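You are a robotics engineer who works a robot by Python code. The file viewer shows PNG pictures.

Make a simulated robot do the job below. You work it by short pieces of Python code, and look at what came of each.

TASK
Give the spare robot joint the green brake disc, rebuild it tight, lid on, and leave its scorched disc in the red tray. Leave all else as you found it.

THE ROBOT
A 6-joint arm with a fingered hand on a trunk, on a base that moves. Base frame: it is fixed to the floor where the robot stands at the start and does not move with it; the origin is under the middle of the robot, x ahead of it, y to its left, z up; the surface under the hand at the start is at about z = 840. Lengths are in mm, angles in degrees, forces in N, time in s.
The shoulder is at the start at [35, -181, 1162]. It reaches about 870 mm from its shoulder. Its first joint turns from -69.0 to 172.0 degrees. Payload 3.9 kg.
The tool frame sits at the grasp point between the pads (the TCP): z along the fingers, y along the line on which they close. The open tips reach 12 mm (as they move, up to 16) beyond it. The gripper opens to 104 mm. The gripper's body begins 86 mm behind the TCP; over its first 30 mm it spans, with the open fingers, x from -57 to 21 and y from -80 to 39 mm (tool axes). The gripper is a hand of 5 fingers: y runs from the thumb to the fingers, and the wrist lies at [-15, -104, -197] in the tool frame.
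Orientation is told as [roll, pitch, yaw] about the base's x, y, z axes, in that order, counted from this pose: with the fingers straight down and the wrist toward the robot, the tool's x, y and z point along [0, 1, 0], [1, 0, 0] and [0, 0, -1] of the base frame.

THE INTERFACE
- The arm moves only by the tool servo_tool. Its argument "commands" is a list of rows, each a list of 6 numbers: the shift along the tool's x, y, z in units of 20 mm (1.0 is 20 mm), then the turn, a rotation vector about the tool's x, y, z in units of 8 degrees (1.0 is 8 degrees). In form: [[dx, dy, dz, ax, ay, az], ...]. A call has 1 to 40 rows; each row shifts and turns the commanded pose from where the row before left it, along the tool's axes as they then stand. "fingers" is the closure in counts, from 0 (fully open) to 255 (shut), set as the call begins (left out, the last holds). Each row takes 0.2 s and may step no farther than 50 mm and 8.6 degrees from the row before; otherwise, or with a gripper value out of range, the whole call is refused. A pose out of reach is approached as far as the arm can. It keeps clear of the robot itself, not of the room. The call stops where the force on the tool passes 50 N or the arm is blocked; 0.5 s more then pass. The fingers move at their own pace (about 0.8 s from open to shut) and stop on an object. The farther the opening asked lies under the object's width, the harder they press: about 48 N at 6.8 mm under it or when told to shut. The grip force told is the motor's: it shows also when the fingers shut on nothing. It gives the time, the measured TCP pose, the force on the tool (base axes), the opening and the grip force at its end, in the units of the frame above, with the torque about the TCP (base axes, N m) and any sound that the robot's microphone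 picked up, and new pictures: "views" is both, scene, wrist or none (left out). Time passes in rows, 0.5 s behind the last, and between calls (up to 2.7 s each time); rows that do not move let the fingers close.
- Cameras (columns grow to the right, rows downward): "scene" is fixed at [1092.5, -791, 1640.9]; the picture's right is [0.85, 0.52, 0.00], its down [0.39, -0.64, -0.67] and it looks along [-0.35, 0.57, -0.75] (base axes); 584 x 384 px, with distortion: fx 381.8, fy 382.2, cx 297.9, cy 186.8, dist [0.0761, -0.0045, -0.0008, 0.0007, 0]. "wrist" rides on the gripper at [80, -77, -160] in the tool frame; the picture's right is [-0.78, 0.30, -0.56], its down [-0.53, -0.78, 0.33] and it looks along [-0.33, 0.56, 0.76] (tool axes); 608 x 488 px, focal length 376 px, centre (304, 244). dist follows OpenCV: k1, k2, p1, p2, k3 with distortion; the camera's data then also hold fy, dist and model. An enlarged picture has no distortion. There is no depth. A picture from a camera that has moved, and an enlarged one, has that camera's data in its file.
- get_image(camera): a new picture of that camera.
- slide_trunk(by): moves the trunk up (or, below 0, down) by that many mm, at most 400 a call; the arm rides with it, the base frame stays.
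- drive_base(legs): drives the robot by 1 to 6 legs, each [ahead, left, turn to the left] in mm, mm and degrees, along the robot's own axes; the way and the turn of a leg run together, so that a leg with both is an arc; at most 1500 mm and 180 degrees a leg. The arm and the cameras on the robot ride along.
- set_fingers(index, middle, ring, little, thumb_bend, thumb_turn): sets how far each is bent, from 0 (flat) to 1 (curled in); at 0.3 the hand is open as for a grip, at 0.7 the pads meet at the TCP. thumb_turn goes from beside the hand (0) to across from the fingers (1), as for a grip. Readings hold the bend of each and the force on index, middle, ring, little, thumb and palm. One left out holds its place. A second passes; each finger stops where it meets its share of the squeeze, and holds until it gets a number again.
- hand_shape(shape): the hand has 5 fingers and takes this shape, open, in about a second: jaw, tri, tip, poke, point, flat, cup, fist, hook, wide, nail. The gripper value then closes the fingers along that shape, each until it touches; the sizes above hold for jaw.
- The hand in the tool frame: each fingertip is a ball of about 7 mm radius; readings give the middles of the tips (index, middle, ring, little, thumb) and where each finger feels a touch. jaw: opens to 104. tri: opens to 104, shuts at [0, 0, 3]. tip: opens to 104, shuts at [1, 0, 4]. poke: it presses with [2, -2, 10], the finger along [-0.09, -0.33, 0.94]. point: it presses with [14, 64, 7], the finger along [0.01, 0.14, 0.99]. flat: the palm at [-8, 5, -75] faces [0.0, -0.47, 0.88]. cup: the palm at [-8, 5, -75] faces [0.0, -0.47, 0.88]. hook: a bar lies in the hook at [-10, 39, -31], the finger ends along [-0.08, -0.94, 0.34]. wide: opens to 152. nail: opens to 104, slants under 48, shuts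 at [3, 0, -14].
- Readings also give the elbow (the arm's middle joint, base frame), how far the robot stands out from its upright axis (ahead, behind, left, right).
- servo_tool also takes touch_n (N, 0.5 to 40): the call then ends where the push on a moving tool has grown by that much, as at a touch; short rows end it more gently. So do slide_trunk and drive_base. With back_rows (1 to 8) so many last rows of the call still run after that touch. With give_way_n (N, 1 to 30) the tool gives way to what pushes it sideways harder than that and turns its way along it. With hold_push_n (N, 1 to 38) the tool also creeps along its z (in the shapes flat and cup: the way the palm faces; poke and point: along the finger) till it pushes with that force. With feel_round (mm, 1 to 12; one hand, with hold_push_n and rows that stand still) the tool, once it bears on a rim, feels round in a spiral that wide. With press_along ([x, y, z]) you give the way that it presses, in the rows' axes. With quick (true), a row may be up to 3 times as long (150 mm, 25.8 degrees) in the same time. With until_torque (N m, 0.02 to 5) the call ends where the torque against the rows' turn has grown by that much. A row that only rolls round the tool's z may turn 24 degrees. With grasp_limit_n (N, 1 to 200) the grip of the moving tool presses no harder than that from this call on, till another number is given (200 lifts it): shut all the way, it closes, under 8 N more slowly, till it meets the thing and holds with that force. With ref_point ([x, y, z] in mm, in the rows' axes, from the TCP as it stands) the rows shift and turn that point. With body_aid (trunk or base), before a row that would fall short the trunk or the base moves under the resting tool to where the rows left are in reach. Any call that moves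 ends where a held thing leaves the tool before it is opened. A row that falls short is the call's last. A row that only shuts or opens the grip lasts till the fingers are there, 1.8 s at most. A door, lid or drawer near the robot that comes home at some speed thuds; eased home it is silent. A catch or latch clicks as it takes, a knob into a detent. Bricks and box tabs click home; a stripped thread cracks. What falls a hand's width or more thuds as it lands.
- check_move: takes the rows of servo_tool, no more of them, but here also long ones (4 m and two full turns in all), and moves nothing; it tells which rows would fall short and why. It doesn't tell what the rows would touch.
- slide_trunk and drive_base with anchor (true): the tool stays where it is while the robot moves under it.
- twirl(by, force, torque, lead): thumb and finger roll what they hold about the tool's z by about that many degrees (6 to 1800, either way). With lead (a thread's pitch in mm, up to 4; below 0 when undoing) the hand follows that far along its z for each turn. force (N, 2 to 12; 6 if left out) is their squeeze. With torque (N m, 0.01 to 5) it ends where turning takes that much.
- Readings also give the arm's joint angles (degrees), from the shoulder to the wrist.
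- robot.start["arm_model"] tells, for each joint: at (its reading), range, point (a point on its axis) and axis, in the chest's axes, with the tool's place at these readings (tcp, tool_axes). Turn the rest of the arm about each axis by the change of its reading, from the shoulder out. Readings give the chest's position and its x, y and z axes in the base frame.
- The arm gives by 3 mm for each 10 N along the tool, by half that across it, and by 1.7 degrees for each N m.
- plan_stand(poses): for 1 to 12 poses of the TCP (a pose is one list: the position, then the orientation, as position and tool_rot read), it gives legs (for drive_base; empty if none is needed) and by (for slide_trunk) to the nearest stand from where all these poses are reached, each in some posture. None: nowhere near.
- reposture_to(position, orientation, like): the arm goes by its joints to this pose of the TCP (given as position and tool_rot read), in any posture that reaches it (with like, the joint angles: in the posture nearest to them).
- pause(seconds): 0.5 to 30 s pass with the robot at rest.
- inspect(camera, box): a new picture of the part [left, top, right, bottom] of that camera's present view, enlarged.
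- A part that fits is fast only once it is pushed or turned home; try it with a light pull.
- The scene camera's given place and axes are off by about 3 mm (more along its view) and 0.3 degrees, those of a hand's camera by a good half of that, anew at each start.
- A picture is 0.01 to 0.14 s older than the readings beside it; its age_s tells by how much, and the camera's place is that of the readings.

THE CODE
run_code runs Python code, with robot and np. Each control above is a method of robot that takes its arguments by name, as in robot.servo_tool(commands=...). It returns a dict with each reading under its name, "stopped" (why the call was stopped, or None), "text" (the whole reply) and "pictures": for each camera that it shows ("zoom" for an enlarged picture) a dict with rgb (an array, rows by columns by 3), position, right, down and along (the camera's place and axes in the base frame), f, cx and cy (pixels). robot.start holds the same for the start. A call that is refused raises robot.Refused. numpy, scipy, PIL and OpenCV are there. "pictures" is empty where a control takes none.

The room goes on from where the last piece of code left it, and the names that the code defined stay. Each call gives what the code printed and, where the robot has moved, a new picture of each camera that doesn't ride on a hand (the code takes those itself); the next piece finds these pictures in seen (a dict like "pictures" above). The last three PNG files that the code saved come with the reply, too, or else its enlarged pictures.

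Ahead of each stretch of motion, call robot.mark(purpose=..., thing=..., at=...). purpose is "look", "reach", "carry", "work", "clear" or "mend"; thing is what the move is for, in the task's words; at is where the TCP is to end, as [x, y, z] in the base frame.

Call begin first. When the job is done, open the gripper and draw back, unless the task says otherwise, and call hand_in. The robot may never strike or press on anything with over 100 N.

Request:
begin()

```text
The code runs in /workdir/runs/start0.
clock: 0.0
position: [382.0, -250.2, 1063.9]
tool_rot: [0.2, 0.0, 0.1]
ft_force: [-0.2, -0.2, 0.3]
moment: [-0.02, -0.01, -0.01]
grip_width: 103.5
grip_force: 0.1
shape: jaw
bend: [0.3, 0.3, 0.3, 0.3, 0.3, 0.97]
finger forces: [0.0, 0.0, 0.0, 0.1, 0.1, 0.1]
fingertips: [[6.4, 57.9, 3.1], [-11.4, 58.5, 3.6], [-27.9, 59.0, -0.2], [-42.8, 56.3, -19.1], [0.0, -59.4, 1.9]]
joint angles: [48.0, 54.7, 0.0, 129.7, -115.1, 116.2, -144.5]
elbow: [186.9, -449.2, 1042.4]
trunk travel left (down, up): [-270.0, 187.0]
robot x, y, heading: [2.4, 0.3, 0.1]
stands out: [458.0, 284.0, 284.0, 536.0]
chest position: [-4.2, -3.8, 1164.8]
chest axes: [[0.9956, 0.0003, -0.0942], [0.0, 1.0, 0.0033], [0.0942, -0.0033, 0.9955]]
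at 0 s; pictures: scene
```

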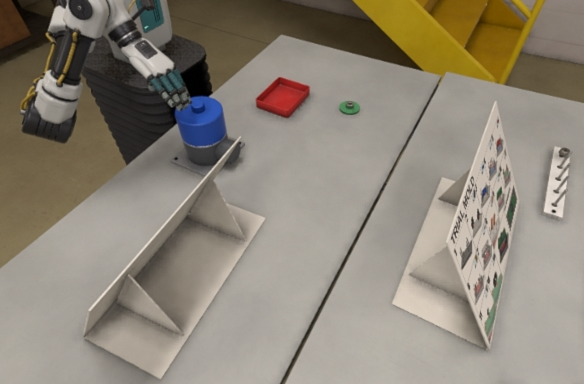

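```python
import numpy as np, cv2
from PIL import Image
print(robot.start.keys())
print(robot.start['arm_model'])
print(robot.start['text'])
def save(p,name):
    Image.fromarray(p['rgb']).save(name)
r=robot.inspect(camera='scene',box=[150,75,270,195]); print(r['text']); save(r['pictures']['zoom'],'a.png')
r=robot.inspect(camera='scene',box=[245,60,375,140]); save(r['pictures']['zoom'],'b.png')
r=robot.get_image(camera='wrist'); save(r['pictures']['wrist'],'c.png'); print({k:v for k,v in r['pictures']['wrist'].items() if k!='rgb'})
```

```text
dict_keys(['stopped', 'text', 'clock', 'position', 'tool_rot', 'ft_force', 'moment', 'grip_width', 'grip_force', 'shape', 'bend', 'finger forces', 'fingertips', 'joint angles', 'elbow', 'trunk travel left (down, up)', 'robot x, y, heading', 'stands out', 'chest position', 'chest axes', 'pictures', 'arm_model'])
{'at': [48.02, 54.72, 0.0, 129.72, -115.05, 116.18, -144.49], 'range': [[-66.0, 170.0], [-23.0, 147.0], [0.0, 0.0], [2.0, 144.0], [-164.0, 164.0], [-115.0, 115.0], [-172.0, 172.0]], 'point': [[38.6, -107.8, 1.3], [38.6, -177.5, 1.6], [81.2, -258.7, -36.5], [200.7, -448.0, -103.0], [246.5, -415.9, -18.4], [269.4, -257.7, 125.6], [306.6, -257.8, 85.1]], 'axis': [[-0.0003, -1.0, 0.0033], [-0.6681, -0.0022, -0.7441], [0.0, 0.0, 0.0], [-0.6076, -0.5757, 0.5472], [0.2394, 0.5242, 0.8172], [-0.4288, 0.8123, -0.3954], [0.6761, -0.0017, -0.7368]], 'slides': [False, False, False, False, False, False, False], 'tcp': [392.4, -243.2, -60.7], 'tool_axes': [[-0.001, 1.0, -0.0032], [0.9953, 0.0013, 0.0966], [0.0966, -0.0031, -0.9953]]}
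clock: 0.0
position: [382.0, -250.2, 1063.9]
tool_rot: [0.2, 0.0, 0.1]
ft_force: [-0.2, -0.2, 0.3]
moment: [-0.02, -0.01, -0.01]
grip_width: 103.5
grip_force: 0.1
shape: jaw
bend: [0.3, 0.3, 0.3, 0.3, 0.3, 0.97]
finger forces: [0.0, 0.0, 0.0, 0.1, 0.1, 0.1]
fingertips: [[6.4, 57.9, 3.1], [-11.4, 58.5, 3.6], [-27.9, 59.0, -0.2], [-42.8, 56.3, -19.1], [0.0, -59.4, 1.9]]
joint angles: [48.0, 54.7, 0.0, 129.7, -115.1, 116.2, -144.5]
elbow: [186.9, -449.2, 1042.4]
trunk travel left (down, up): [-270.0, 187.0]
robot x, y, heading: [2.4, 0.3, 0.1]
stands out: [458.0, 284.0, 284.0, 536.0]
chest position: [-4.2, -3.8, 1164.8]
chest axes: [[0.9956, 0.0003, -0.0942], [0.0, 1.0, 0.0033], [0.0942, -0.0033, 0.9955]]
3.23 times; it has an f, cx and cy of its own
{'position': array([ 304.2, -171.1, 1223.7]), 'right': array([ 0.2968, -0.777 ,  0.5551]), 'down': array([-0.7759, -0.5351, -0.3341]), 'along': array([ 0.5567, -0.3316, -0.7617]), 'f': 375.7, 'cx': 304.0, 'cy': 244.0, 'age_s': 0.1}
at 0 s; pictures: a.png, b.png, c.png
```

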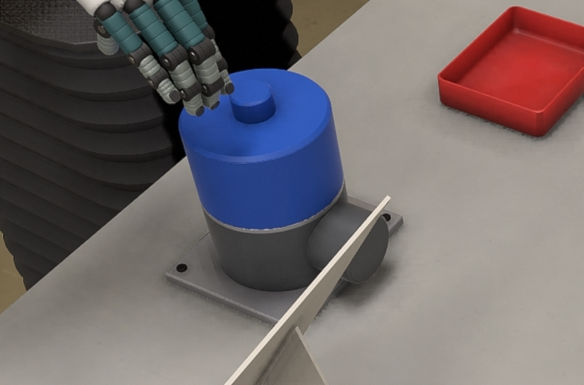

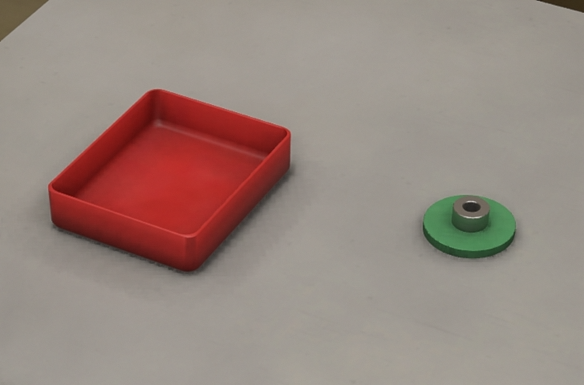

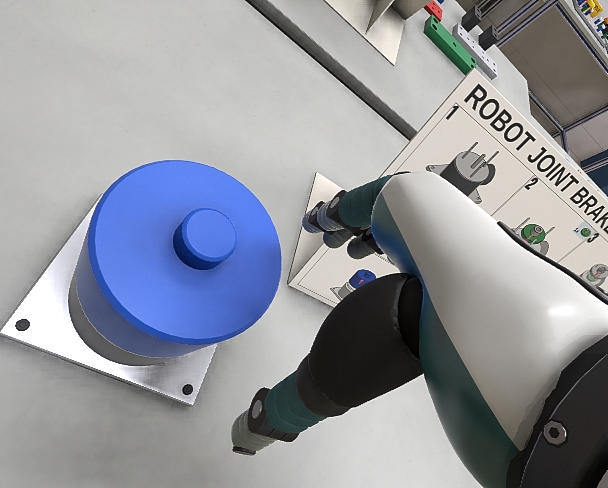

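```python
r=robot.inspect(camera='wrist',box=[400,70,608,280]); save(r['pictures']['zoom'],'a.png')
r=robot.inspect(camera='wrist',box=[490,170,608,300]); save(r['pictures']['zoom'],'b.png')
r=robot.inspect(camera='wrist',box=[280,200,420,320]); save(r['pictures']['zoom'],'c.png')
s=robot.start['pictures']['scene']; print({k:v for k,v in s.items() if k!='rgb'})
```

```text
{'position': array([1092.5, -791. , 1640.9]), 'right': array([0.8537, 0.5207, 0.    ]), 'down': array([ 0.3887, -0.6374, -0.6653]), 'along': array([-0.3464,  0.568 , -0.7466]), 'f': 381.8, 'cx': 297.9, 'cy': 186.8, 'fy': 382.2, 'dist': array([ 0.0761, -0.0045, -0.0008,  0.0007,  0.    ]), 'model': 'radial', 'age_s': 0.103}
at 0 s; pictures: a.png, b.png, c.png
```

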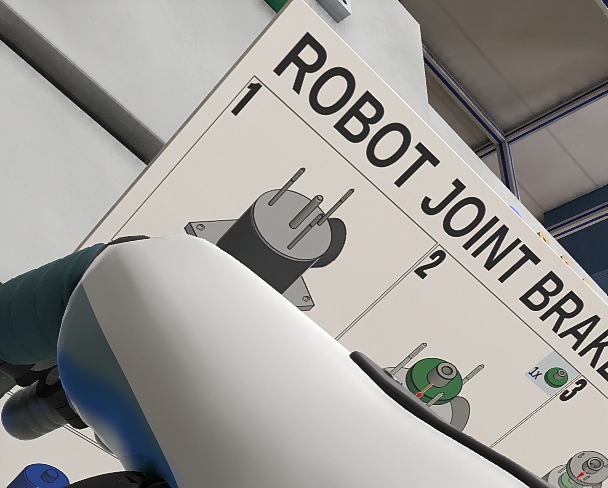

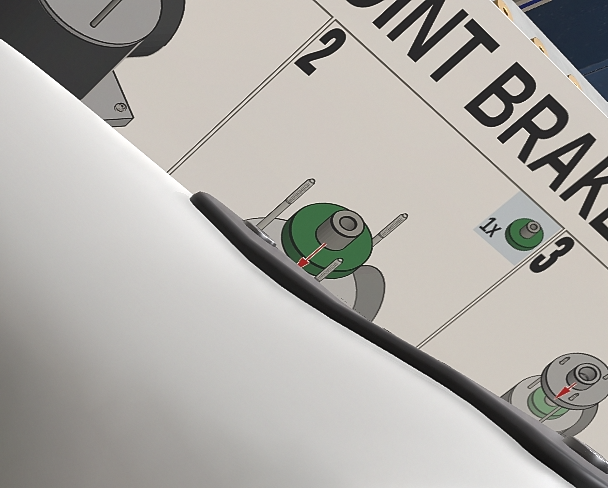

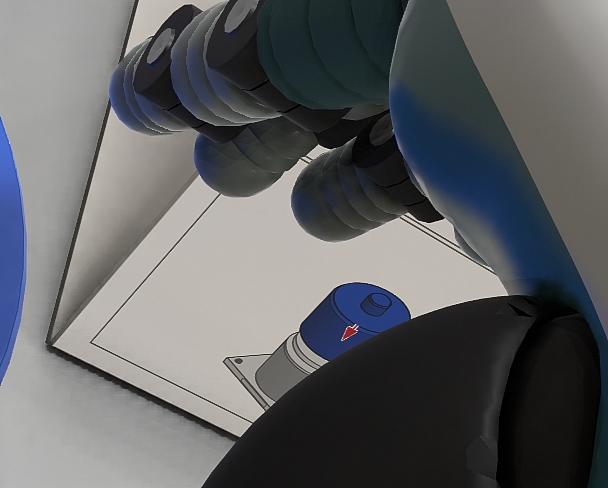

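```python
from scipy.spatial.transform import Rotation as Rot
from scipy.optimize import least_squares
np.set_printoptions(precision=2,suppress=True,linewidth=160)
def ray(p,u,v):
    if 'dist' in p and p.get('dist') is not None:
        K=np.array([[p['f'],0,p['cx']],[0,p.get('fy',p['f']),p['cy']],[0,0,1]])
        x,y=cv2.undistortPoints(np.array([[[u,v]]],float),K,np.array(p['dist']))[0,0]
    else:
        x=(u-p['cx'])/p['f'];y=(v-p['cy'])/p['f']
    d=x*np.array(p['right'])+y*np.array(p['down'])+np.array(p['along'])
    return np.array(p['position'],float),d/np.linalg.norm(d)
def onz(p,u,v,z):
    o,d=ray(p,u,v); return o+d*(z-o[2])/d[2]
def proj(p,X):
    X=np.atleast_2d(X)-np.array(p['position'])
    c=np.stack([X@p['right'],X@p['down'],X@p['along']],1)
    x=c[:,0]/c[:,2];y=c[:,1]/c[:,2]
    if p.get('dist') is not None:
        k1,k2,p1,p2,k3=p['dist']; r2=x*x+y*y; g=1+k1*r2+k2*r2*r2+k3*r2**3
        x,y=x*g+2*p1*x*y+p2*(r2+2*x*x), y*g+p1*(r2+2*y*y)+2*p2*x*y
    return np.stack([x*p['f']+p['cx'],y*p.get('fy',p['f'])+p['cy']],1)
def tri(*obs):
    A=np.zeros((3,3));b=np.zeros(3);L=[]
    for p,u,v in obs:
        o,d=ray(p,u,v);M=np.eye(3)-np.outer(d,d);A+=M;b+=M@o;L.append((o,M))
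    X=np.linalg.solve(A,b)
    return X,[round(float(np.linalg.norm(M@(X-o))),1) for o,M in L]
S0=robot.start['pictures']['scene']
W0=robot.get_image(camera='wrist')['pictures']['wrist']
Z0=robot.inspect(camera='scene',box=[150,75,270,195])['pictures']['zoom']
Z1=robot.inspect(camera='scene',box=[245,60,375,140])['pictures']['zoom']
print('knob',tri((Z0,250,92),(W0,208,234)))
print('lid top',tri((Z0,254,113),(W0,187,250)))
print('bolt',tri((Z0,182,268),(W0,188,389)))
print('bolt2',tri((Z0,386,217),(W0,23,325)))
print('board top',tri((S0,240,138),(W0,474,69)))
for n,uv in dict(b1=(163,379),b2=(265,217),b3=(83,338),table1=(281,36),table2=(0,268),t3=(443,73)).items(): print(n,onz(S0,*uv,840))
print('green',onz(Z1,469,227,845),onz(Z1,423,227,845),onz(Z1,516,227,845))
for uv in [(155,89),(291,130),(193,237),(48,186)]: print(onz(Z1,*uv,865))
print(onz(W0,289,286,840),onz(W0,316,172,840))
```

```text
knob (array([ 417.82, -200.51, 1018.  ]), [2.6, 2.6])
lid top (array([ 413.45, -197.48,  992.78]), [2.8, 2.8])
bolt (array([ 361.12, -278.56,  848.25]), [2.6, 2.6])
bolt2 (array([391.19, -90.58, 762.67]), [39.4, 39.4])
board top (array([ 664.62, -322.49, 1100.78]), [2.8, 2.8])
b1 [ 756.6  -734.47  840.  ]
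b2 [ 702.42 -317.13  840.  ]
b3 [ 562.34 -759.75  840.  ]
table1 [212.77 513.17 840.  ]
table2 [ 270.11 -747.4   840.  ]
t3 [887.35 585.19 840.  ]
green [686.09 211.92 845.  ] [656.33 193.77 845.  ] [716.49 230.47 845.  ]
[397.9  219.22 865.  ]
[521.06 226.44 865.  ]
[528.67  70.38 865.  ]
[401.04  66.34 865.  ]
[ 518.25 -339.49  840.  ] [ 707.61 -314.36  840.  ]
at 0 s; pictures: 009_zoom.png, 010_zoom.png
```

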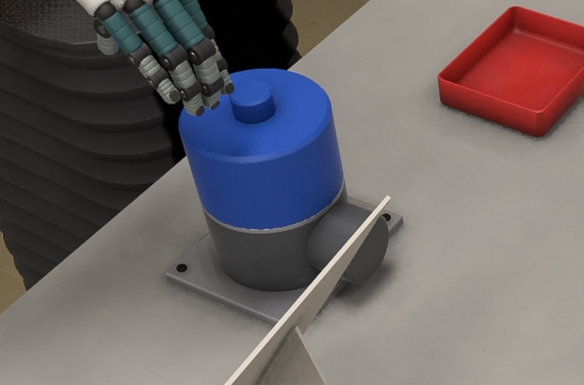

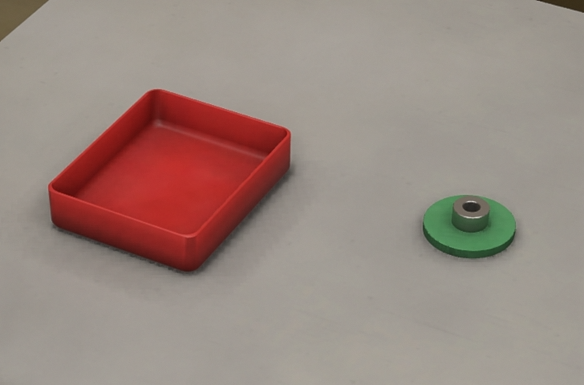

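```python
R0=np.array([[0,1,0],[1,0,0],[0,0,-1.]]).T
def RM(rpy): return Rot.from_euler('xyz',rpy,degrees=True).as_matrix()@R0
def RPY(R): return Rot.from_matrix(R@R0.T).as_euler('xyz',degrees=True)
AM=robot.start['arm_model']
def fk(q,cp,cA):
    T=np.eye(3);t=np.zeros(3);pts=[]
    for i in range(7):
        a=np.array(AM['axis'][i]);p=np.array(AM['point'][i])
        pts.append(T@p+t)
        if np.linalg.norm(a)<.5: continue
        Ri=Rot.from_rotvec(a/np.linalg.norm(a)*np.radians(q[i]-AM['at'][i])).as_matrix()
        t=t+T@(p-Ri@p);T=T@Ri
    C=np.array(cA).T
    return np.array(cp)+C@(T@np.array(AM['tcp'])+t), C@T@np.array(AM['tool_axes']).T,[np.array(cp)+C@p for p in pts]
st=robot.start
print(fk(AM['at'],st['chest position'],st['chest axes'])[:2])
def ik(P,R,q0,cp,cA):
    idx=[0,1,3,4,5,6]
    def f(x):
        q=np.zeros(7);q[idx]=x
        p,r,_=fk(q,cp,cA)
        return np.r_[(p-P)/5,np.degrees(Rot.from_matrix(r@R.T).as_rotvec())]
    s=least_squares(f,np.array(q0)[idx]);q=np.zeros(7);q[idx]=s.x
    return q,s.cost
for dz in (0,100,180):
  cp=np.array(st['chest position'])+[0,0,dz]
  for P in ([418,-200,1005],[418,-200,930],[686,212,855],[462,145,870],[560,-60,940]):
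    for yaw in (-60,-30,0,30,60):
        q,c=ik(np.array(P),RM([0,0,yaw]),AM['at'],cp,st['chest axes'])
        print(dz,P,yaw,q.round(0),round(c,1))
```

```text
(array([ 380.76, -246.68, 1066.61]), array([[-0.,  1.,  0.],
       [ 1.,  0.,  0.],
       [ 0.,  0., -1.]]))
0 [418, -200, 1005] -60 [  38.  -17.    0.  141. -250.  128. -180.] 0.0
0 [418, -200, 1005] -30 [  42.   18.    0.  138. -179.  141. -156.] 0.0
0 [418, -200, 1005] 0 [  40.   35.    0.  131. -138.  121. -154.] 0.0
0 [418, -200, 1005] 30 [  38.   43.    0.  121. -116.  104. -177.] 0.0
0 [418, -200, 1005] 60 [  40.   39.    0.  110. -103.  108. -207.] 0.0
0 [418, -200, 930] -60 [  25.  -11.    0.  140. -234.  124. -164.] 0.0
0 [418, -200, 930] -30 [  27.   18.    0.  138. -180.  127. -152.] 0.0
0 [418, -200, 930] 0 [  25.   37.    0.  132. -143.  107. -155.] 0.0
0 [418, -200, 930] 30 [  24.   45.    0.  122. -120.   92. -181.] 0.0
0 [418, -200, 930] 60 [  28.   40.    0.  110. -107.   98. -214.] 0.0
0 [686, 212, 855] -60 [  77.  -35.    0.   20. -226.   84.  -89.] 175.9
0 [686, 212, 855] -30 [  76.  -33.    0.   19. -223.   70. -114.] 58.0
0 [686, 212, 855] 0 [  77.  -29.    0.   16. -208.   55. -146.] 13.7
0 [686, 212, 855] 30 [  78.  -24.    0.   12. -182.   47. -188.] 9.7
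0 [686, 212, 855] 60 [  78.  -21.    0.    7. -157.   50. -231.] 35.9
0 [462, 145, 870] -60 [  21.  -66.    0.   84. -278.   87. -118.] 0.0
0 [462, 145, 870] -30 [ -12.  -95.    0.  100. -291.   38. -149.] 0.0
0 [462, 145, 870] 0 [ -11.  -84.    0.  110. -242.   44. -209.] 0.7
0 [462, 145, 870] 30 [  10.  -54.    0.  110. -211.   80. -225.] 0.0
0 [462, 145, 870] 60 [  25.  -35.    0.  100. -184.   99. -235.] 0.0
0 [560, -60, 940] -60 [  44.  -29.    0.   99. -245.  109. -144.] 0.0
0 [560, -60, 940] -30 [  39.  -23.    0.  108. -222.  105. -168.] 0.0
0 [560, -60, 940] 0 [  40.  -10.    0.  108. -190.  106. -183.] 0.0
0 [560, -60, 940] 30 [  44.    0.    0.   99. -161.  104. -200.] 0.0
0 [560, -60, 940] 60 [  49.    4.    0.   84. -143.  105. -225.] 0.0
100 [418, -200, 1005] -60 [  22.   -9.    0.  138. -230.  122. -159.] 0.0
100 [418, -200, 1005] -30 [  22.   18.    0.  138. -181.  122. -151.] 0.0
100 [418, -200, 1005] 0 [  21.   36.    0.  132. -146.  103. -156.] 0.0
100 [418, -200, 1005] 30 [  20.   44.    0.  122. -122.   88. -183.] 0.0
100 [418, -200, 1005] 60 [  24.   40.    0.  109. -108.   95. -217.] 0.0
100 [418, -200, 930] -60 [  12.   -6.    0.  133. -220.  112. -145.] 0.0
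100 [418, -200, 930] -30 [  10.   15.    0.  133. -184.  106. -149.] 0.0
100 [418, -200, 930] 0 [   9.   33.    0.  128. -153.   90. -160.] 0.0
100 [418, -200, 930] 30 [  10.   40.    0.  118. -128.   78. -190.] 0.0
100 [418, -200, 930] 60 [ -45.  152.    0.  128.  109.   21. -372.] 0.0
100 [686, 212, 855] -60 [  67.  -33.    0.   20. -230.   75.  -85.] 248.2
100 [686, 212, 855] -30 [  67.  -32.    0.   19. -228.   61. -111.] 107.1
100 [686, 212, 855] 0 [  67.  -28.    0.   17. -214.   46. -143.] 43.8
100 [686, 212, 855] 30 [  68.  -23.    0.   12. -184.   36. -190.] 37.9
100 [686, 212, 855] 60 [  69.  -20.    0.    7. -156.   40. -238.] 80.2
100 [462, 145, 870] -60 [  20.  -55.    0.   75. -268.   85. -108.] 0.0
100 [462, 145, 870] -30 [   3.  -62.    0.   93. -262.   57. -146.] 0.0
100 [462, 145, 870] 0 [  -1.  -56.    0.  101. -229.   54. -191.] 0.0
100 [462, 145, 870] 30 [   7.  -41.    0.  100. -200.   70. -219.] 0.0
100 [462, 145, 870] 60 [  19.  -29.    0.   91. -178.   84. -238.] 0.0
100 [560, -60, 940] -60 [  35.  -27.    0.   94. -239.  100. -134.] 0.0
100 [560, -60, 940] -30 [  29.  -21.    0.  104. -218.   92. -161.] 0.0
100 [560, -60, 940] 0 [  29.   -9.    0.  103. -189.   90. -182.] 0.0
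100 [560, -60, 940] 30 [  33.    0.    0.   95. -162.   89. -205.] 0.0
100 [560, -60, 940] 60 [  40.    4.    0.   80. -145.   94. -233.] 0.0
180 [418, -200, 1005] -60 [  12.   -5.    0.  132. -220.  111. -144.] 0.0
180 [418, -200, 1005] -30 [   9.   15.    0.  133. -184.  105. -149.] 0.0
180 [418, -200, 1005] 0 [   8.   33.    0.  128. -153.   89. -161.] 0.0
180 [418, -200, 1005] 30 [   9.   40.    0.  117. -128.   78. -190.] 0.0
180 [418, -200, 1005] 60 [ -46.  153.    0.  128.  110.   22. -373.] 0.0
180 [418, -200, 930] -60 [   5.   -4.    0.  124. -215.  100. -134.] 0.0
180 [418, -200, 930] -30 [   2.   12.    0.  125. -188.   90. -148.] 0.0
180 [418, -200, 930] 0 [   1.   27.    0.  120. -159.   76. -166.] 0.0
180 [418, -200, 930] 30 [   3.   34.    0.  110. -133.   69. -200.] 0.0
180 [418, -200, 930] 60 [ -63.  157.    0.   97. -104.  -29. -154.] 0.0
180 [686, 212, 855] -60 [  61.  -32.    0.   20. -233.   68.  -83.] 356.2
180 [686, 212, 855] -30 [  60.  -30.    0.   20. -232.   53. -108.] 189.9
180 [686, 212, 855] 0 [  60.  -27.    0.   17. -218.   38. -141.] 106.4
180 [686, 212, 855] 30 [  61.  -22.    0.   12. -185.   28. -192.] 100.1
180 [686, 212, 855] 60 [  62.  -19.    0.    6. -153.   33. -244.] 160.1
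180 [462, 145, 870] -60 [  25.  -46.    0.   61. -259.   83.  -96.] 0.0
180 [462, 145, 870] -30 [   8.  -49.    0.   81. -254.   59. -135.] 0.0
180 [462, 145, 870] 0 [   3.  -43.    0.   90. -224.   51. -180.] 0.0
180 [462, 145, 870] 30 [   8.  -33.    0.   88. -193.   59. -214.] 0.0
180 [462, 145, 870] 60 [  17.  -25.    0.   78. -173.   71. -240.] 0.0
180 [560, -60, 940] -60 [  31.  -23.    0.   86. -235.   92. -125.] 0.0
180 [560, -60, 940] -30 [  24.  -18.    0.   96. -215.   81. -154.] 0.0
180 [560, -60, 940] 0 [  24.   -8.    0.   96. -188.   77. -181.] 0.0
180 [560, -60, 940] 30 [  28.    0.    0.   87. -162.   77. -209.] 0.0
180 [560, -60, 940] 60 [  35.    4.    0.   72. -145.   83. -240.] 0.0
at 0 s; pictures: none, as the robot has not moved
```

```python
RNG=np.array(AM['range'],float)
def margin(q):
    i=[0,1,3,4,5,6]
    return min(np.minimum(q[i]-RNG[i,0],RNG[i,1]-q[i]))
qf=np.array([20,20,0,125,20,-100,20.])
for dz in (0,100,180):
  cp=np.array(st['chest position'])+[0,0,dz]
  for P in ([418,-200,1005],[418,-200,930],[462,145,870],[560,-60,940],[400,-40,860]):
    for yaw in (-60,-30,0,30,60):
        q,c=ik(np.array(P),RM([0,0,yaw]),qf,cp,st['chest axes'])
        print(dz,P,yaw,q.round(0),round(c,1),round(margin(q)))
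```

```text
0 [418, -200, 1005] -60 [  41.  -30.    0.  118.  -71. -114.   19.] 0.0 -7
0 [418, -200, 1005] -30 [  41.  -26.    0.  128.  -51. -119.   -5.] 0.0 -4
0 [418, -200, 1005] 0 [  41.  -12.    0.  136.  -16. -134.  -11.] 0.0 -19
0 [418, -200, 1005] 30 [  36.   18.    0.  141.   48. -128.   10.] 0.0 -13
0 [418, -200, 1005] 60 [  38.   34.    0.  133.   79. -113.   -5.] 0.0 2
0 [418, -200, 930] -60 [  27.  -32.    0.  119.  -66. -103.   27.] 0.0 -9
0 [418, -200, 930] -30 [  26.  -27.    0.  129.  -46. -106.    1.] 0.0 -4
0 [418, -200, 930] 0 [  26.  -12.    0.  137.  -13. -119.  -10.] 0.0 -4
0 [418, -200, 930] 30 [  23.   15.    0.  140.   36. -117.   -2.] 0.0 -2
0 [418, -200, 930] 60 [  25.   31.    0.  133.   69. -108.  -15.] 0.0 7
0 [462, 145, 870] -60 [ 26. -62.   0.  58. -92. -92.  86.] 0.0 -39
0 [462, 145, 870] -30 [ -27.  -97.    0.   80. -143.  -37.   69.] 0.0 -74
0 [462, 145, 870] 0 [ -18.  -96.    0.   87. -100.  -30.    5.] 0.0 -73
0 [462, 145, 870] 30 [ 12. -70.   0.  94. -50. -68. -37.] 0.0 -47
0 [462, 145, 870] 60 [ -42. -135.    0.   87.  -81.  -37. -101.] 0.0 -112
0 [560, -60, 940] -60 [  47.  -36.    0.   76.  -66. -102.   57.] 0.0 -13
0 [560, -60, 940] -30 [ 41. -37.   0.  90. -55. -92.  24.] 0.0 -14
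0 [560, -60, 940] 0 [ 41. -32.   0.  99. -33. -96.  -5.] 0.0 -9
0 [560, -60, 940] 30 [  44.  -23.    0.  102.   -5. -107.  -24.] 0.0 0
0 [560, -60, 940] 60 [  49.  -13.    0.   97.   21. -115.  -39.] 0.0 0
0 [400, -40, 860] -60 [ -22.  -93.    0.  106. -123.  -41.   67.] 0.0 -70
0 [400, -40, 860] -30 [-16. -91.   0. 114. -86. -34.   7.] 0.6 -68
0 [400, -40, 860] 0 [  0. -72.   0. 124. -51. -65. -37.] 0.0 -49
0 [400, -40, 860] 30 [ 12. -50.   0. 128. -28. -98. -52.] 0.0 -27
0 [400, -40, 860] 60 [  19.  -33.    0.  126.   -2. -120.  -59.] 0.0 -10
100 [418, -200, 1005] -60 [  23.  -32.    0.  118.  -65. -100.   30.] 0.0 -9
100 [418, -200, 1005] -30 [  21.  -27.    0.  129.  -44. -102.    3.] 0.0 -4
100 [418, -200, 1005] 0 [  21.  -12.    0.  136.  -12. -114.   -9.] 0.0 1
100 [418, -200, 1005] 30 [  19.   13.    0.  139.   33. -113.   -5.] 0.0 2
100 [418, -200, 1005] 60 [  22.   29.    0.  132.   65. -106.  -19.] 0.0 9
100 [418, -200, 930] -60 [ 13. -29.   0. 114. -60. -91.  40.] 0.0 -6
100 [418, -200, 930] -30 [ 10. -25.   0. 125. -39. -89.  10.] 0.0 -2
100 [418, -200, 930] 0 [  9. -10.   0. 132.  -9. -98.  -7.] 0.0 12
100 [418, -200, 930] 30 [   9.   10.    0.  133.   27. -100.  -14.] 0.0 11
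100 [418, -200, 930] 60 [  14.   23.    0.  127.   55. -101.  -31.] 0.0 14
100 [462, 145, 870] -60 [ 25. -54.   0.  48. -87. -86.  97.] 0.0 -31
100 [462, 145, 870] -30 [  8. -60.   0.  67. -93. -60.  62.] 0.0 -37
100 [462, 145, 870] 0 [  2. -63.   0.  79. -72. -46.  13.] 0.0 -40
100 [462, 145, 870] 30 [  9. -59.   0.  88. -40. -60. -33.] 0.0 -36
100 [462, 145, 870] 60 [ 19. -49.   0.  87. -17. -81. -57.] 0.0 -26
100 [560, -60, 940] -60 [ 37. -34.   0.  71. -64. -92.  65.] 0.0 -11
100 [560, -60, 940] -30 [ 31. -35.   0.  86. -53. -80.  31.] 0.0 -12
100 [560, -60, 940] 0 [ 30. -30.   0.  95. -30. -82.  -3.] 0.0 -7
100 [560, -60, 940] 30 [ 33. -21.   0.  98.  -3. -93. -27.] 0.0 2
100 [560, -60, 940] 60 [  39.  -12.    0.   92.   20. -103.  -46.] 0.0 11
100 [400, -40, 860] -60 [ -4. -56.   0.  95. -88. -65.  65.] 0.0 -33
100 [400, -40, 860] -30 [-10. -61.   0. 106. -71. -48.  21.] 0.0 -38
100 [400, -40, 860] 0 [ -6. -55.   0. 116. -39. -60. -25.] 0.0 -32
100 [400, -40, 860] 30 [  1. -40.   0. 121. -15. -84. -47.] 0.0 -17
100 [400, -40, 860] 60 [   9.  -27.    0.  118.    6. -103.  -60.] 0.0 -4
180 [418, -200, 1005] -60 [ 13. -29.   0. 114. -59. -91.  41.] 0.0 -6
180 [418, -200, 1005] -30 [  9. -25.   0. 124. -39. -88.  11.] 0.0 -2
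180 [418, -200, 1005] 0 [  8. -10.   0. 131.  -9. -97.  -7.] 0.0 13
180 [418, -200, 1005] 30 [  9.  10.   0. 132.  27. -99. -15.] 0.0 12
180 [418, -200, 1005] 60 [  13.   23.    0.  126.   55. -101.  -31.] 0.0 14
180 [418, -200, 930] -60 [  6. -25.   0. 106. -55. -82.  51.] 0.0 -2
180 [418, -200, 930] -30 [  2. -21.   0. 117. -35. -76.  19.] 0.0 2
180 [418, -200, 930] 0 [  1.  -8.   0. 123.  -6. -81.  -5.] 0.0 15
180 [418, -200, 930] 30 [  2.   8.   0. 124.  24. -86. -21.] 0.0 20
180 [418, -200, 930] 60 [  8.  18.   0. 118.  48. -93. -43.] 0.0 22
180 [462, 145, 870] -60 [ 30. -47.   0.  32. -81. -82. 109.] 0.0 -24
180 [462, 145, 870] -30 [ 12. -50.   0.  55. -89. -58.  73.] 0.0 -27
180 [462, 145, 870] 0 [  6. -52.   0.  69. -69. -42.  25.] 0.0 -29
180 [462, 145, 870] 30 [  9. -49.   0.  78. -33. -51. -27.] 0.0 -26
180 [462, 145, 870] 60 [ 17. -41.   0.  78. -10. -71. -56.] 0.0 -18
180 [560, -60, 940] -60 [ 33. -31.   0.  63. -63. -84.  74.] 0.0 -8
180 [560, -60, 940] -30 [ 26. -31.   0.  78. -52. -70.  38.] 0.0 -8
180 [560, -60, 940] 0 [ 24. -27.   0.  88. -27. -70.   1.] 0.0 -4
180 [560, -60, 940] 30 [ 27. -19.   0.  91.  -1. -80. -28.] 0.0 4
180 [560, -60, 940] 60 [ 34. -11.   0.  84.  20. -92. -52.] 0.0 12
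180 [400, -40, 860] -60 [ -2. -44.   0.  84. -81. -65.  76.] 0.0 -21
180 [400, -40, 860] -30 [ -9. -46.   0.  95. -66. -47.  36.] 0.0 -23
180 [400, -40, 860] 0 [ -8. -42.   0. 106. -33. -52. -13.] 0.0 -19
180 [400, -40, 860] 30 [ -3. -32.   0. 111.  -7. -71. -43.] 0.0 -9
180 [400, -40, 860] 60 [  4. -21.   0. 108.  12. -90. -62.] 0.0 2
at 0 s; pictures: none, as the robot has not moved
```

```python
idx6=[0,1,3,4,5,6]
AX=[np.array(a)/max(np.linalg.norm(a),1e-9) for a in AM['axis']];PT=[np.array(p) for p in AM['point']]
def rodr(a,t):
    K=np.array([[0,-a[2],a[1]],[a[2],0,-a[0]],[-a[1],a[0],0]]);return np.eye(3)+np.sin(t)*K+(1-np.cos(t))*K@K
def fkc(q):
    T=np.eye(3);t=np.zeros(3);ps=[];ax=[]
    for i in idx6:
        ps.append(T@PT[i]+t);ax.append(T@AX[i])
        Ri=rodr(AX[i],np.radians(q[i]-AM['at'][i]));t=t+T@(PT[i]-Ri@PT[i]);T=T@Ri
    return T@np.array(AM['tcp'])+t,T@np.array(AM['tool_axes']).T,np.array(ps),np.array(ax)
def ikf(P,R,q0,cp,C):
    p=C.T@(np.array(P)-cp);Rr=C.T@R;q=np.array(q0,float)
    for it in range(60):
        x,r,ps,ax=fkc(q)
        E=Rr@r.T;w=Rot.from_matrix(E).as_rotvec()
        e=np.r_[(p-x)/300,w]
        if np.linalg.norm(e)<2e-3: return q,True
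        J=np.vstack([np.cross(ax,x-ps).T/300,ax.T])
        d=J.T@np.linalg.solve(J@J.T+1e-3*np.eye(6),e)
        d*=min(1,0.3/np.abs(d).max())
        q[idx6]+=np.degrees(d)
    return q,False
C0=np.array(st['chest axes']).T;cp0=np.array(st['chest position'])
def stand(x,y,h,dz):
    Rz=Rot.from_euler('z',h,degrees=True).as_matrix()
    return Rz@cp0+[x,y,dz],Rz@C0
qn=np.array([25,40,0,115,-125,90,-150.])
T=dict(lid=[418,-200,1005],lidup=[418,-200,1110],stack=[418,-200,930],tray=[462,145,865],green=[686,212,855])
for (x,y,h) in [(0,150,0),(0,250,0),(0,350,0),(0,100,20),(0,200,20),(0,0,35),(0,100,35)]:
  for dz in (0,100):
    cp,C=stand(x,y,h,dz);print((x,y,h,dz))
    for n,P in T.items():
        o=[]
        for yaw in range(-75,76,15):
            q,ok=ikf(P,RM([0,0,yaw]),qn,cp,C)
            o.append(int(margin(q)) if ok else -99)
        print('   ',n.ljust(6),o)
```

```text
(0, 150, 0, 0)
    lid    [-30, -20, -5, 12, 24, -99, -99, -99, -99, -57, -70]
    lidup  [-42, -34, -24, -11, 1, 11, -4, -20, -35, -49, -62]
    stack  [-20, -9, 5, 20, 23, -99, -99, -99, -99, -64, -77]
    tray   [-106, -103, -93, -79, -63, -45, -31, -36, -43, -53, -65]
    green  [-99, -99, -99, -54, -46, -34, -22, -30, -48, -99, -99]
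(0, 150, 0, 100)
    lid    [-16, -5, 9, 20, 23, -99, -99, -99, -52, -66, -79]
    lidup  [-31, -20, -6, 11, 24, -99, -99, -99, -45, -57, -70]
    stack  [-15, -3, 7, 17, 26, 21, -5, -35, -56, -73, -87]
    tray   [-95, -91, -82, -68, -52, -37, -28, -38, -50, -62, -74]
    green  [-99, -99, -99, -99, -48, -35, -21, -34, -99, -99, -99]
(0, 250, 0, 0)
    lid    [-10, 5, -99, -99, -99, -99, -99, -99, -99, -75, -88]
    lidup  [-26, -14, 0, 18, -99, -99, -99, -41, -53, -68, -82]
    stack  [0, 16, -99, -99, -99, -99, -99, -99, -99, -81, -94]
    tray   [-92, -83, -70, -53, -34, -15, -14, -23, -36, -50, -64]
    green  [-99, -58, -55, -47, -36, -24, -20, -36, -53, -72, -99]
(0, 250, 0, 100)
    lid    [2, 19, 33, -99, -99, -99, -99, -99, -99, -83, -96]
    lidup  [-11, 4, -99, -99, -99, -99, -99, -99, -99, -74, -87]
    stack  [5, 15, 24, 35, -99, -99, -99, -99, -76, -89, -103]
    tray   [-80, -73, -61, -47, -31, -15, -18, -31, -46, -61, -75]
    green  [-99, -99, -56, -48, -37, -24, -22, -42, -64, -99, -99]
(0, 350, 0, 0)
    lid    [10, -99, -99, -99, -99, -99, -99, -99, -78, -94, -112]
    lidup  [-8, 34, 27, -99, -99, -99, -99, -65, -86, -93, -113]
    stack  [20, -99, -99, -99, -99, -99, -99, -99, -84, -99, -116]
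    tray   [-69, -55, -38, -19, -3, 7, -5, -21, -38, -54, -69]
    green  [-56, -53, -46, -36, -24, -11, -25, -42, -60, -80, -99]
(0, 350, 0, 100)
    lid    [22, -99, -99, -99, -99, -99, -99, -99, -86, -101, -118]
    lidup  [9, -99, -99, -99, -99, -99, -99, -99, -78, -94, -112]
    stack  [17, 32, -99, -99, -99, -99, -99, -77, -92, -108, -126]
    tray   [-59, -50, -37, -23, -8, 2, -13, -31, -49, -65, -81]
    green  [-99, -54, -47, -37, -25, -11, -29, -50, -72, -99, -99]
(0, 100, 20, 0)
    lid    [-99, -99, -99, -99, -99, -99, -99, -99, -99, -99, -99]
    lidup  [-39, -99, -99, -99, -99, -99, -99, -99, -99, -99, -99]
    stack  [-99, -99, -99, -99, -99, -99, -99, -99, -99, -99, -99]
    tray   [-98, -94, -86, -74, -57, -38, -18, -9, -18, -30, -44]
    green  [-99, -56, -56, -50, -41, -29, -17, -19, -36, -53, -72]
(0, 100, 20, 100)
    lid    [-99, -99, -99, -99, -99, -99, -99, -99, -99, -99, -99]
    lidup  [-99, -99, -99, -99, -99, -99, -99, -99, -99, -99, -99]
    stack  [6, -99, -99, -99, -99, -99, -99, -99, -99, -99, -99]
    tray   [-84, -82, -75, -64, -50, -34, -18, -13, -25, -40, -55]
    green  [-99, -99, -56, -51, -42, -30, -17, -22, -42, -63, -99]
(0, 200, 20, 0)
    lid    [-99, -99, -99, -99, -99, -99, -99, -99, -99, -99, -99]
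    lidup  [-99, -99, -99, -99, -99, -99, -99, -99, -99, -99, -99]
    stack  [-99, -99, -99, -99, -99, -99, -99, -99, -99, -99, -99]
    tray   [-85, -76, -61, -42, -20, -2, 12, 7, -8, -26, -44]
    green  [-55, -54, -49, -40, -28, -16, -6, -22, -39, -57, -75]
(0, 200, 20, 100)
    lid    [-99, -99, -99, -99, -99, -99, -99, -99, -99, -99, -99]
    lidup  [-99, -99, -99, -99, -99, -99, -99, -99, -99, -99, -99]
    stack  [-99, -99, -99, -99, -99, -99, -99, -99, -99, -99, -99]
    tray   [-69, -63, -53, -40, -25, -10, 3, -1, -19, -38, -56]
    green  [-99, -52, -48, -40, -30, -17, -7, -26, -46, -66, -86]
(0, 0, 35, 0)
    lid    [-99, -99, -99, -99, -99, -99, -99, -99, -99, -99, -99]
    lidup  [-47, -99, -99, -99, -99, -99, -99, -99, -99, -99, -99]
    stack  [-99, -99, -99, -99, -99, -99, -99, -99, -99, -99, -99]
    tray   [-93, -91, -86, -77, -64, -46, -27, -9, -5, -16, -31]
    green  [-99, -99, -53, -48, -40, -30, -18, -8, -25, -43, -62]
(0, 0, 35, 100)
    lid    [-99, -99, -99, -99, -99, -99, -99, -99, -99, -99, -99]
    lidup  [-99, -99, -99, -99, -99, -99, -99, -99, -99, -99, -99]
    stack  [6, -99, -99, -99, -99, -99, -99, -99, -99, -99, -99]
    tray   [-76, -78, -75, -67, -56, -42, -26, -11, -11, -25, -41]
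    green  [-99, -99, -99, -49, -42, -31, -19, -9, -29, -51, -74]
(0, 100, 35, 0)
    lid    [-99, -99, -99, -99, -99, -99, -99, -99, -99, -99, -99]
    lidup  [-99, -99, -99, -99, -99, -99, -99, -99, -99, -99, -99]
    stack  [-99, -99, -99, -99, -99, -99, -99, -99, -99, -99, -99]
    tray   [-87, -81, -70, -53, -32, -12, 4, 12, 11, -5, -26]
    green  [-51, -51, -46, -38, -28, -16, -4, -8, -25, -44, -62]
(0, 100, 35, 100)
    lid    [-99, -99, -99, -99, -99, -99, -99, -99, -99, -99, -99]
    lidup  [-99, -99, -99, -99, -99, -99, -99, -99, -99, -99, -99]
    stack  [-99, -99, -99, -99, -99, -99, -99, -99, -99, -99, -99]
    tray   [-67, -65, -58, -47, -34, -19, -6, 7, 1, -17, -38]
    green  [-99, -49, -45, -39, -30, -18, -6, -11, -31, -52, -73]
at 0 s; pictures: none, as the robot has not moved
```

```python
import itertools,time
def best_margin(P,yaw,cp,C,seeds):
    b=-99;bq=None
    for s in seeds:
        q,ok=ikf(P,RM([0,0,yaw]),s,cp,C)
        if ok:
            x,r,ps,ax=fkc(q);J=np.vstack([np.cross(ax,x-ps).T/300,ax.T]);sv=np.linalg.svd(J)[1][-1]
            m=min(margin(q),sv*200)
            if m>b:b=m;bq=q
    return b,bq
t0=time.time()
qn2=np.array([35,20,0,95,-130,90,-140.])
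for (x,y,h) in [(-100,0,0),(-100,100,0),(-100,200,0),(-100,300,0),(0,0,0),(0,100,0),(0,450,0),(0,550,0),(0,400,-20),(0,500,-20),(0,600,-30)]:
  for dz in (0,100):
    cp,C=stand(x,y,h,dz);print((x,y,h,dz))
    for n,P in T.items():
        o=[int(best_margin(P,yaw,cp,C,[qn2])[0]) for yaw in range(-90,46,15)]
        if max(o)>0: print('   ',n.ljust(6),o)
print(time.time()-t0)
```

```text
(-100, 0, 0, 0)
    stack  [-79, -71, -58, -42, -23, -6, 1, -10, -24, -39]
(-100, 0, 0, 100)
(-100, 100, 0, 0)
    lid    [-65, -50, -32, -14, -3, 5, 2, -12, -28, -44]
    stack  [-55, -43, -29, -13, 1, 14, 2, -13, -31, -48]
(-100, 100, 0, 100)
    lid    [-53, -42, -28, -14, 0, 13, 1, -14, -32, -50]
    lidup  [-65, -51, -32, -14, -3, 4, 1, -12, -28, -44]
    stack  [-48, -40, -29, -16, -3, 9, 0, -19, -38, -56]
(-100, 200, 0, 0)
    lid    [-38, -24, -9, 1, 11, 9, -6, -23, -41, -58]
    lidup  [-53, -36, -18, -10, -3, 2, -10, -24, -40, -56]
    stack  [-32, -20, -7, 5, 17, 11, -6, -25, -44, -62]
(-100, 200, 0, 100)
    lid    [-31, -20, -8, 4, 16, 11, -6, -26, -46, -64]
    lidup  [-39, -24, -9, 1, 10, 8, -6, -23, -41, -58]
    stack  [-30, -21, -10, 0, 12, 9, -9, -31, -52, -71]
(-100, 300, 0, 0)
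    lid    [-24, -10, 2, 15, 12, -3, -21, -40, -59, -77]
    lidup  [-36, -22, -7, 2, 3, -9, -24, -41, -58, -77]
    stack  [-19, -8, 4, 16, 16, -1, -22, -43, -62, -81]
(-100, 300, 0, 100)
    lid    [-18, -7, 3, 15, 16, -1, -23, -44, -64, -83]
    lidup  [-24, -11, 2, 15, 12, -3, -21, -40, -59, -77]
    stack  [-18, -9, 0, 12, 16, -4, -27, -50, -71, -90]
(0, 0, 0, 0)
    lid    [-99, -99, -86, -56, -26, -17, -5, 4, -4, -20]
    stack  [-97, -86, -70, -43, -15, -3, 7, 5, -9, -25]
(0, 0, 0, 100)
    lid    [-92, -82, -65, -41, -16, 1, 12, 4, -10, -28]
    lidup  [-99, -99, -87, -57, -27, -17, -6, 3, -4, -19]
    stack  [-79, -70, -56, -38, -20, -3, 11, -1, -17, -36]
(0, 100, 0, 0)
    lid    [-78, -44, -29, -18, -4, 11, 22, 4, -15, -33]
    lidup  [-99, -87, -43, -34, -23, -11, 0, 2, -12, -27]
    stack  [-54, -32, -18, -6, 7, 17, 21, 5, -17, -38]
(0, 100, 0, 100)
    lid    [-50, -31, -14, -3, 11, 17, 21, 5, -19, -40]
    lidup  [-80, -45, -30, -19, -5, 10, 21, 4, -15, -33]
    stack  [-43, -31, -17, -4, 8, 19, 20, 0, -25, -47]
(0, 450, 0, 0)
    lid    [9, 27, -99, -99, -99, -99, -99, -66, -86, -99]
    lidup  [-7, 5, 14, 15, -4, -25, -48, -66, -88, -99]
    stack  [14, 27, -99, -99, -99, -99, -99, -70, -90, -99]
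    tray   [-47, -35, -20, -6, 7, 19, 10, -8, -28, -48]
(0, 450, 0, 100)
    lid    [14, 30, -99, -99, -99, -99, -99, -72, -92, -99]
    lidup  [8, 27, -99, -99, -99, -99, -99, -65, -86, -99]
    stack  [10, 21, 28, 13, -99, -35, -58, -79, -99, -99]
    tray   [-42, -35, -25, -13, -2, 10, 3, -17, -39, -59]
(0, 550, 0, 0)
    lid    [-4, 29, 18, -8, -33, -61, -99, -99, -99, -99]
    stack  [2, 27, 14, -6, -31, -57, -99, -99, -99, -99]
    tray   [-19, -9, 2, 13, 25, 23, 2, -22, -45, -64]
(0, 550, 0, 100)
    lid    [3, 21, 15, -6, -44, -59, -99, -99, -99, -99]
    lidup  [-4, 29, 17, -8, -33, -61, -99, -99, -99, -99]
    stack  [1, 16, 4, -31, -71, -73, -99, -99, -99, -99]
    tray   [-23, -15, -6, 3, 13, 17, -6, -32, -55, -74]
(0, 400, -20, 0)
    lid    [-29, -16, -3, 4, -9, -26, -43, -61, -80, -99]
    stack  [-26, -14, -2, 6, -9, -26, -45, -64, -84, -99]
(0, 400, -20, 100)
    lid    [-25, -14, -2, 6, -9, -27, -47, -66, -85, -99]
    lidup  [-29, -16, -3, 3, -9, -26, -43, -61, -80, -99]
    stack  [-25, -15, -4, 7, -10, -31, -52, -72, -93, -99]
(0, 500, -20, 0)
(0, 500, -20, 100)
(0, 600, -30, 0)
(0, 600, -30, 100)
8.511809587478638
at 0 s; pictures: none, as the robot has not moved
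```

```python
r=robot.inspect(camera='scene',box=[0,0,300,200]); save(r['pictures']['zoom'],'a.png')
for (x,y,h) in [(0,450,0),(50,450,0),(0,550,0),(50,550,0),(0,400,10),(0,350,20),(0,450,15)]:
  for dz in (-100,0,100):
    cp,C=stand(x,y,h,dz)
    o=[best_margin(T['green'],yaw,cp,C,[qn2]) for yaw in range(-45,46,15)]
    k=int(np.argmax([a[0] for a in o]))
    print((x,y,h,dz),[int(a[0]) for a in o],None if o[k][1] is None else o[k][1].round(0))
print(robot.plan_stand(poses=[[686,212,855,0,0,0]])['text'])
print(robot.plan_stand(poses=[[686,212,855,0,0,0],[462,145,865,0,0,-15],[418,-200,930,0,0,-70],[418,-200,1110,0,0,-70]])['text'])
```

```text
(0, 450, 0, -100) [-36, -24, -12, -13, -29, -46, -64] [  60.   13.    0.   72. -176.   90. -172.]
(0, 450, 0, 0) [-35, -24, -12, -15, -32, -51, -71] [  51.   13.    0.   68. -176.   78. -171.]
(0, 450, 0, 100) [-37, -25, -13, -18, -39, -62, -99] [  47.   12.    0.   57. -177.   63. -170.]
(50, 450, 0, -100) [-34, -22, -8, -10, -24, -40, -56] [  52.   16.    0.   87. -173.   98. -170.]
(50, 450, 0, 0) [-34, -22, -9, -11, -27, -45, -62] [  43.   16.    0.   84. -173.   85. -169.]
(50, 450, 0, 100) [-35, -23, -10, -14, -33, -53, -72] [  37.   14.    0.   74. -175.   70. -169.]
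(0, 550, 0, -100) [-25, -13, -5, -21, -39, -58, -81] [  62.   24.    0.   64. -166.   84. -178.]
(0, 550, 0, 0) [-25, -13, -5, -24, -44, -65, -99] [  54.   24.    0.   59. -165.   72. -178.]
(0, 550, 0, 100) [-27, -15, -7, -30, -55, -99, -99] [  50.   21.    0.   46. -165.   56. -179.]
(50, 550, 0, -100) [-21, -8, -1, -16, -33, -50, -68] [  53.   29.    0.   79. -160.   91. -174.]
(50, 550, 0, 0) [-20, -8, -1, -18, -36, -56, -75] [  44.   28.    0.   75. -161.   79. -173.]
(50, 550, 0, 100) [-23, -11, -2, -23, -45, -66, -89] [  39.   25.    0.   66. -162.   64. -175.]
(0, 400, 10, -100) [-33, -21, -9, -4, -19, -36, -53] [  54.   26.    0.   79. -161.   92. -177.]
(0, 400, 10, 0) [-32, -21, -9, -4, -21, -40, -59] [  44.   25.    0.   76. -161.   79. -177.]
(0, 400, 10, 100) [-34, -23, -11, -6, -27, -48, -69] [  39.   22.    0.   66. -162.   64. -179.]
(0, 350, 20, -100) [-30, -17, -4, 5, -8, -25, -42] [  48.   36.    0.   87. -156.   94. -167.]
(0, 350, 20, 0) [-28, -17, -5, 6, -9, -28, -48] [  38.   34.    0.   84. -157.   81. -166.]
(0, 350, 20, 100) [-30, -20, -9, 3, -14, -36, -57] [  32.   30.    0.   75. -160.   67. -167.]
(0, 450, 15, -100) [-21, -8, 3, -2, -19, -37, -55] [  50.   38.    0.   83. -160.   94. -161.]
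(0, 450, 15, 0) [-20, -9, 2, -2, -21, -41, -61] [  40.   36.    0.   79. -161.   81. -159.]
(0, 450, 15, 100) [-23, -12, 0, -6, -28, -51, -73] [  34.   32.    0.   70. -164.   67. -159.]
legs: [[0.0, 75.0, 0.0], [0.0, 0.0, 15.0]]
by: -200.0
legs: [[-75.0, 375.0, 0.0]]
by: -100.0
at 0 s; pictures: scene, a.png
```

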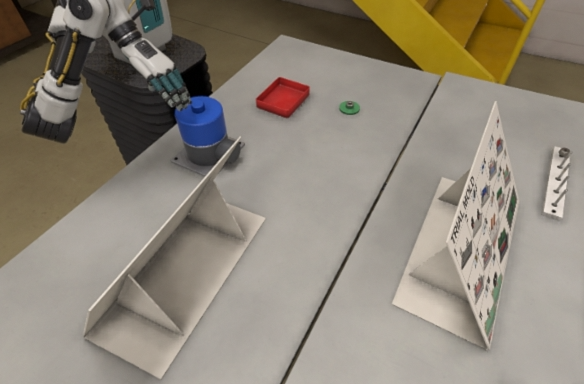

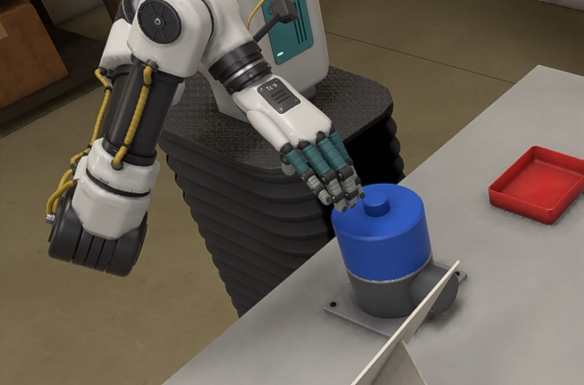

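```python
qf2=np.array([35,10,0,95,20,-90,0.])
for (x,y,h) in [(0,300,0),(0,400,0),(0,500,0),(-75,375,0),(0,300,15),(0,200,20)]:
  for dz in (0,100):
    cp,C=stand(x,y,h,dz);print((x,y,h,dz))
    for n,P in T.items():
        o=[int(best_margin(P,yaw,cp,C,[qf2])[0]) for yaw in range(-90,61,15)]
        print('   ',n.ljust(6),o)
```

```text
(0, 300, 0, 0)
    lid    [-17, -12, -99, -99, -99, -99, -99, -99, -99, -99, 20]
    lidup  [-22, -21, -17, -99, -99, -99, -99, -99, -99, 11, -4]
    stack  [-9, -1, -99, -99, -99, -99, -99, -99, -99, -99, 21]
    tray   [-7, -9, -11, -11, -9, -5, 0, 8, 5, 3, 1]
    green  [-99, -99, 1, 1, 2, 4, 6, 9, 12, 15, 18]
(0, 300, 0, 100)
    lid    [-6, 1, 6, -99, -99, -99, -99, -99, -99, -99, 23]
    lidup  [-18, -12, -99, -99, -99, -99, -99, -99, -99, -99, 19]
    stack  [3, 11, 23, 5, -99, -99, -99, -99, -99, 19, 33]
    tray   [-4, -5, -6, -6, -4, -1, 4, 10, 17, 19, 14]
    green  [-99, -99, -99, 3, 4, 6, 8, 10, 13, 16, -99]
(0, 400, 0, 0)
    lid    [-4, 9, -99, -99, -99, -99, -99, -99, -99, 13, -3]
    lidup  [-11, -8, 16, -99, -99, -99, -99, 7, 5, -8, -16]
    stack  [3, 9, -99, -99, -99, -99, -99, -99, -99, 23, 5]
    tray   [0, 6, 9, 11, 13, 12, 12, 15, 18, 20, 16]
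    green  [-99, 10, 10, 11, 12, 15, 18, 21, 24, 26, 28]
(0, 400, 0, 100)
    lid    [6, 16, -99, -99, -99, -99, -99, -99, 7, 24, 8]
    lidup  [-5, 8, -99, -99, -99, -99, -99, -99, -99, 12, -4]
    stack  [15, 26, 17, -99, -99, -99, -99, 5, 24, 27, 14]
    tray   [10, 10, 10, 13, 17, 23, 26, 26, 27, 29, 23]
    green  [-99, -99, 11, 12, 13, 15, 18, 21, 24, 26, -99]
(0, 500, 0, 0)
    lid    [10, 24, -99, -99, -99, -99, 12, 15, -99, -99, -99]
    lidup  [6, 7, 27, 17, 17, 16, 11, -99, -99, -99, -99]
    stack  [18, 25, -99, -99, -99, -99, 12, 16, -99, -99, -99]
    tray   [-2, 2, 6, 9, 14, 19, 19, 22, 26, 32, 27]
    green  [-99, 19, 20, 21, 24, 26, 30, 33, 34, 31, -99]
(0, 500, 0, 100)
    lid    [21, 26, -99, -99, -99, -99, 15, 16, -99, -99, -99]
    lidup  [10, 24, -99, -99, -99, -99, 12, 14, -99, -99, -99]
    stack  [30, 38, 30, 22, 16, 20, 22, 11, -99, -99, -99]
    tray   [10, 16, 22, 27, 32, 30, 30, 31, 35, 40, 30]
    green  [-99, -99, 20, 21, 23, 26, 29, 32, 31, -99, -99]
(-75, 375, 0, 0)
    lid    [1, 4, 9, 16, 26, 24, 26, 26, 16, 5, -99]
    lidup  [-2, -1, 0, 3, 7, 10, 10, 6, 0, -3, -99]
    stack  [7, 11, 18, 27, 30, 25, 27, 32, 26, 14, -99]
    tray   [3, 8, 8, 10, 13, 17, 17, 16, 15, 13, 9]
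    green  [-99, -99, -99, -99, -99, 14, 16, 9, -99, -99, -99]
(-75, 375, 0, 100)
    lid    [9, 14, 21, 30, 33, 28, 29, 33, 29, 16, -99]
    lidup  [0, 4, 8, 16, 25, 24, 26, 25, 15, 4, -99]
    stack  [18, 24, 31, 39, 46, 42, 40, 39, 34, 21, -99]
    tray   [9, 9, 10, 11, 14, 18, 23, 28, 30, 26, 20]
    green  [-99, -99, -99, -99, -99, -99, -99, -99, -99, -99, -99]
(0, 300, 15, 0)
    lid    [-99, -99, -99, -99, -99, -99, -99, -99, -99, -99, -99]
    lidup  [-99, -99, -99, -99, -99, -99, -99, -99, -99, -99, -99]
    stack  [-99, -99, -99, -99, -99, -99, -99, -99, -99, -99, -99]
    tray   [-9, -1, 5, 9, 10, 9, 7, 5, 5, 7, 11]
    green  [13, 15, 15, 16, 18, 20, 24, 28, 29, 26, 23]
(0, 300, 15, 100)
    lid    [-99, -99, -99, -99, -99, -99, -99, -99, -99, -99, -99]
    lidup  [-99, -99, -99, -99, -99, -99, -99, -99, -99, -99, -99]
    stack  [-99, -99, -99, -99, -99, -99, -99, -99, -99, -99, -99]
    tray   [1, 10, 10, 11, 14, 19, 17, 16, 16, 18, 21]
    green  [-99, 16, 16, 17, 18, 21, 24, 27, 30, 33, 35]
(0, 200, 20, 0)
    lid    [-99, -99, -99, -99, -99, -99, -99, -99, -99, -99, -99]
    lidup  [-99, -99, -99, -99, -99, -99, -99, -99, -99, -99, -99]
    stack  [-99, -99, -99, -99, -99, -99, -99, -99, -99, -99, -99]
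    tray   [-9, -1, -4, -5, -5, -2, 3, 9, 7, 7, 8]
    green  [-99, 12, 12, 12, 13, 14, 17, 21, 24, 28, 25]
(0, 200, 20, 100)
    lid    [-99, -99, -99, -99, -99, -99, -99, -99, -99, -99, -99]
    lidup  [-99, -99, -99, -99, -99, -99, -99, -99, -99, -99, -99]
    stack  [-99, -99, -99, -99, -99, -99, -99, -99, -99, -99, -99]
    tray   [0, 0, 0, -1, 0, 2, 7, 14, 17, 17, 19]
    green  [-99, -99, 13, 13, 14, 15, 18, 21, 24, 27, 30]
at 0 s; pictures: none, as the robot has not moved
```

```python
def cam_tool(p,P,R):
    return dict(position=R.T@(np.array(p['position'])-P),right=R.T@p['right'],down=R.T@p['down'],along=R.T@p['along'])
CT=cam_tool(W0,np.array(st['position']),RM(st['tool_rot']));print(CT)
def wcam(P,R):
    return dict(position=np.array(P)+R@CT['position'],right=R@CT['right'],down=R@CT['down'],along=R@CT['along'],f=375.7,cx=304.,cy=244.)
B=np.array([[520,-338,843],[665,-322,1100],[708,-744,1100],[562,-760,843]],float)
tiles=[]
for P,rpy in [([418,-200,1075],[0,0,-45]),([418,-200,1075],[0,0,-60]),([418,-200,1075],[0,0,-75]),([410,-170,1075],[0,-12,-60]),([400,-150,1075],[0,-15,-65]),([400,-130,1060],[0,-10,-70])]:
    c=wcam(P,RM(rpy));im=W0['rgb'].copy()
    cv2.polylines(im,[proj(c,B).astype(np.int32)],True,(255,0,0),3)
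    k=proj(c,[418,-200,1018])[0];cv2.circle(im,tuple(int(a) for a in k),6,(0,255,0),2)
    cp,C=stand(-60,380,0,100);q,ok=ikf(P,RM(rpy),qf2,cp,C)
    cv2.putText(im,str(P)+str(rpy)+' m%d'%margin(q),(5,25),0,.7,(0,0,0),2);print(q.round(),ok)
    tiles.append(cv2.resize(im,(456,366)))
Image.fromarray(np.vstack([np.hstack(tiles[:3]),np.hstack(tiles[3:])])).save('a.png')
```

```text
{'position': array([  79.79,  -77.66, -159.52]), 'right': array([-0.78,  0.3 , -0.56]), 'down': array([-0.53, -0.78,  0.33]), 'along': array([-0.34,  0.56,  0.76])}
[ 26.  63.   0.  99.  37. -90.  47.] True
[  34.   52.    0.   95.   21. -102.   52.] True
[  41.   44.    0.   89.    5. -109.   56.] True
[ 23.  52.   0. 109.  10. -99.  60.] True
[  24.   45.    0.  111.   -1. -104.   59.] True
[  29.   37.    0.  108.   -7. -110.   58.] True
at 0 s; pictures: a.png
```

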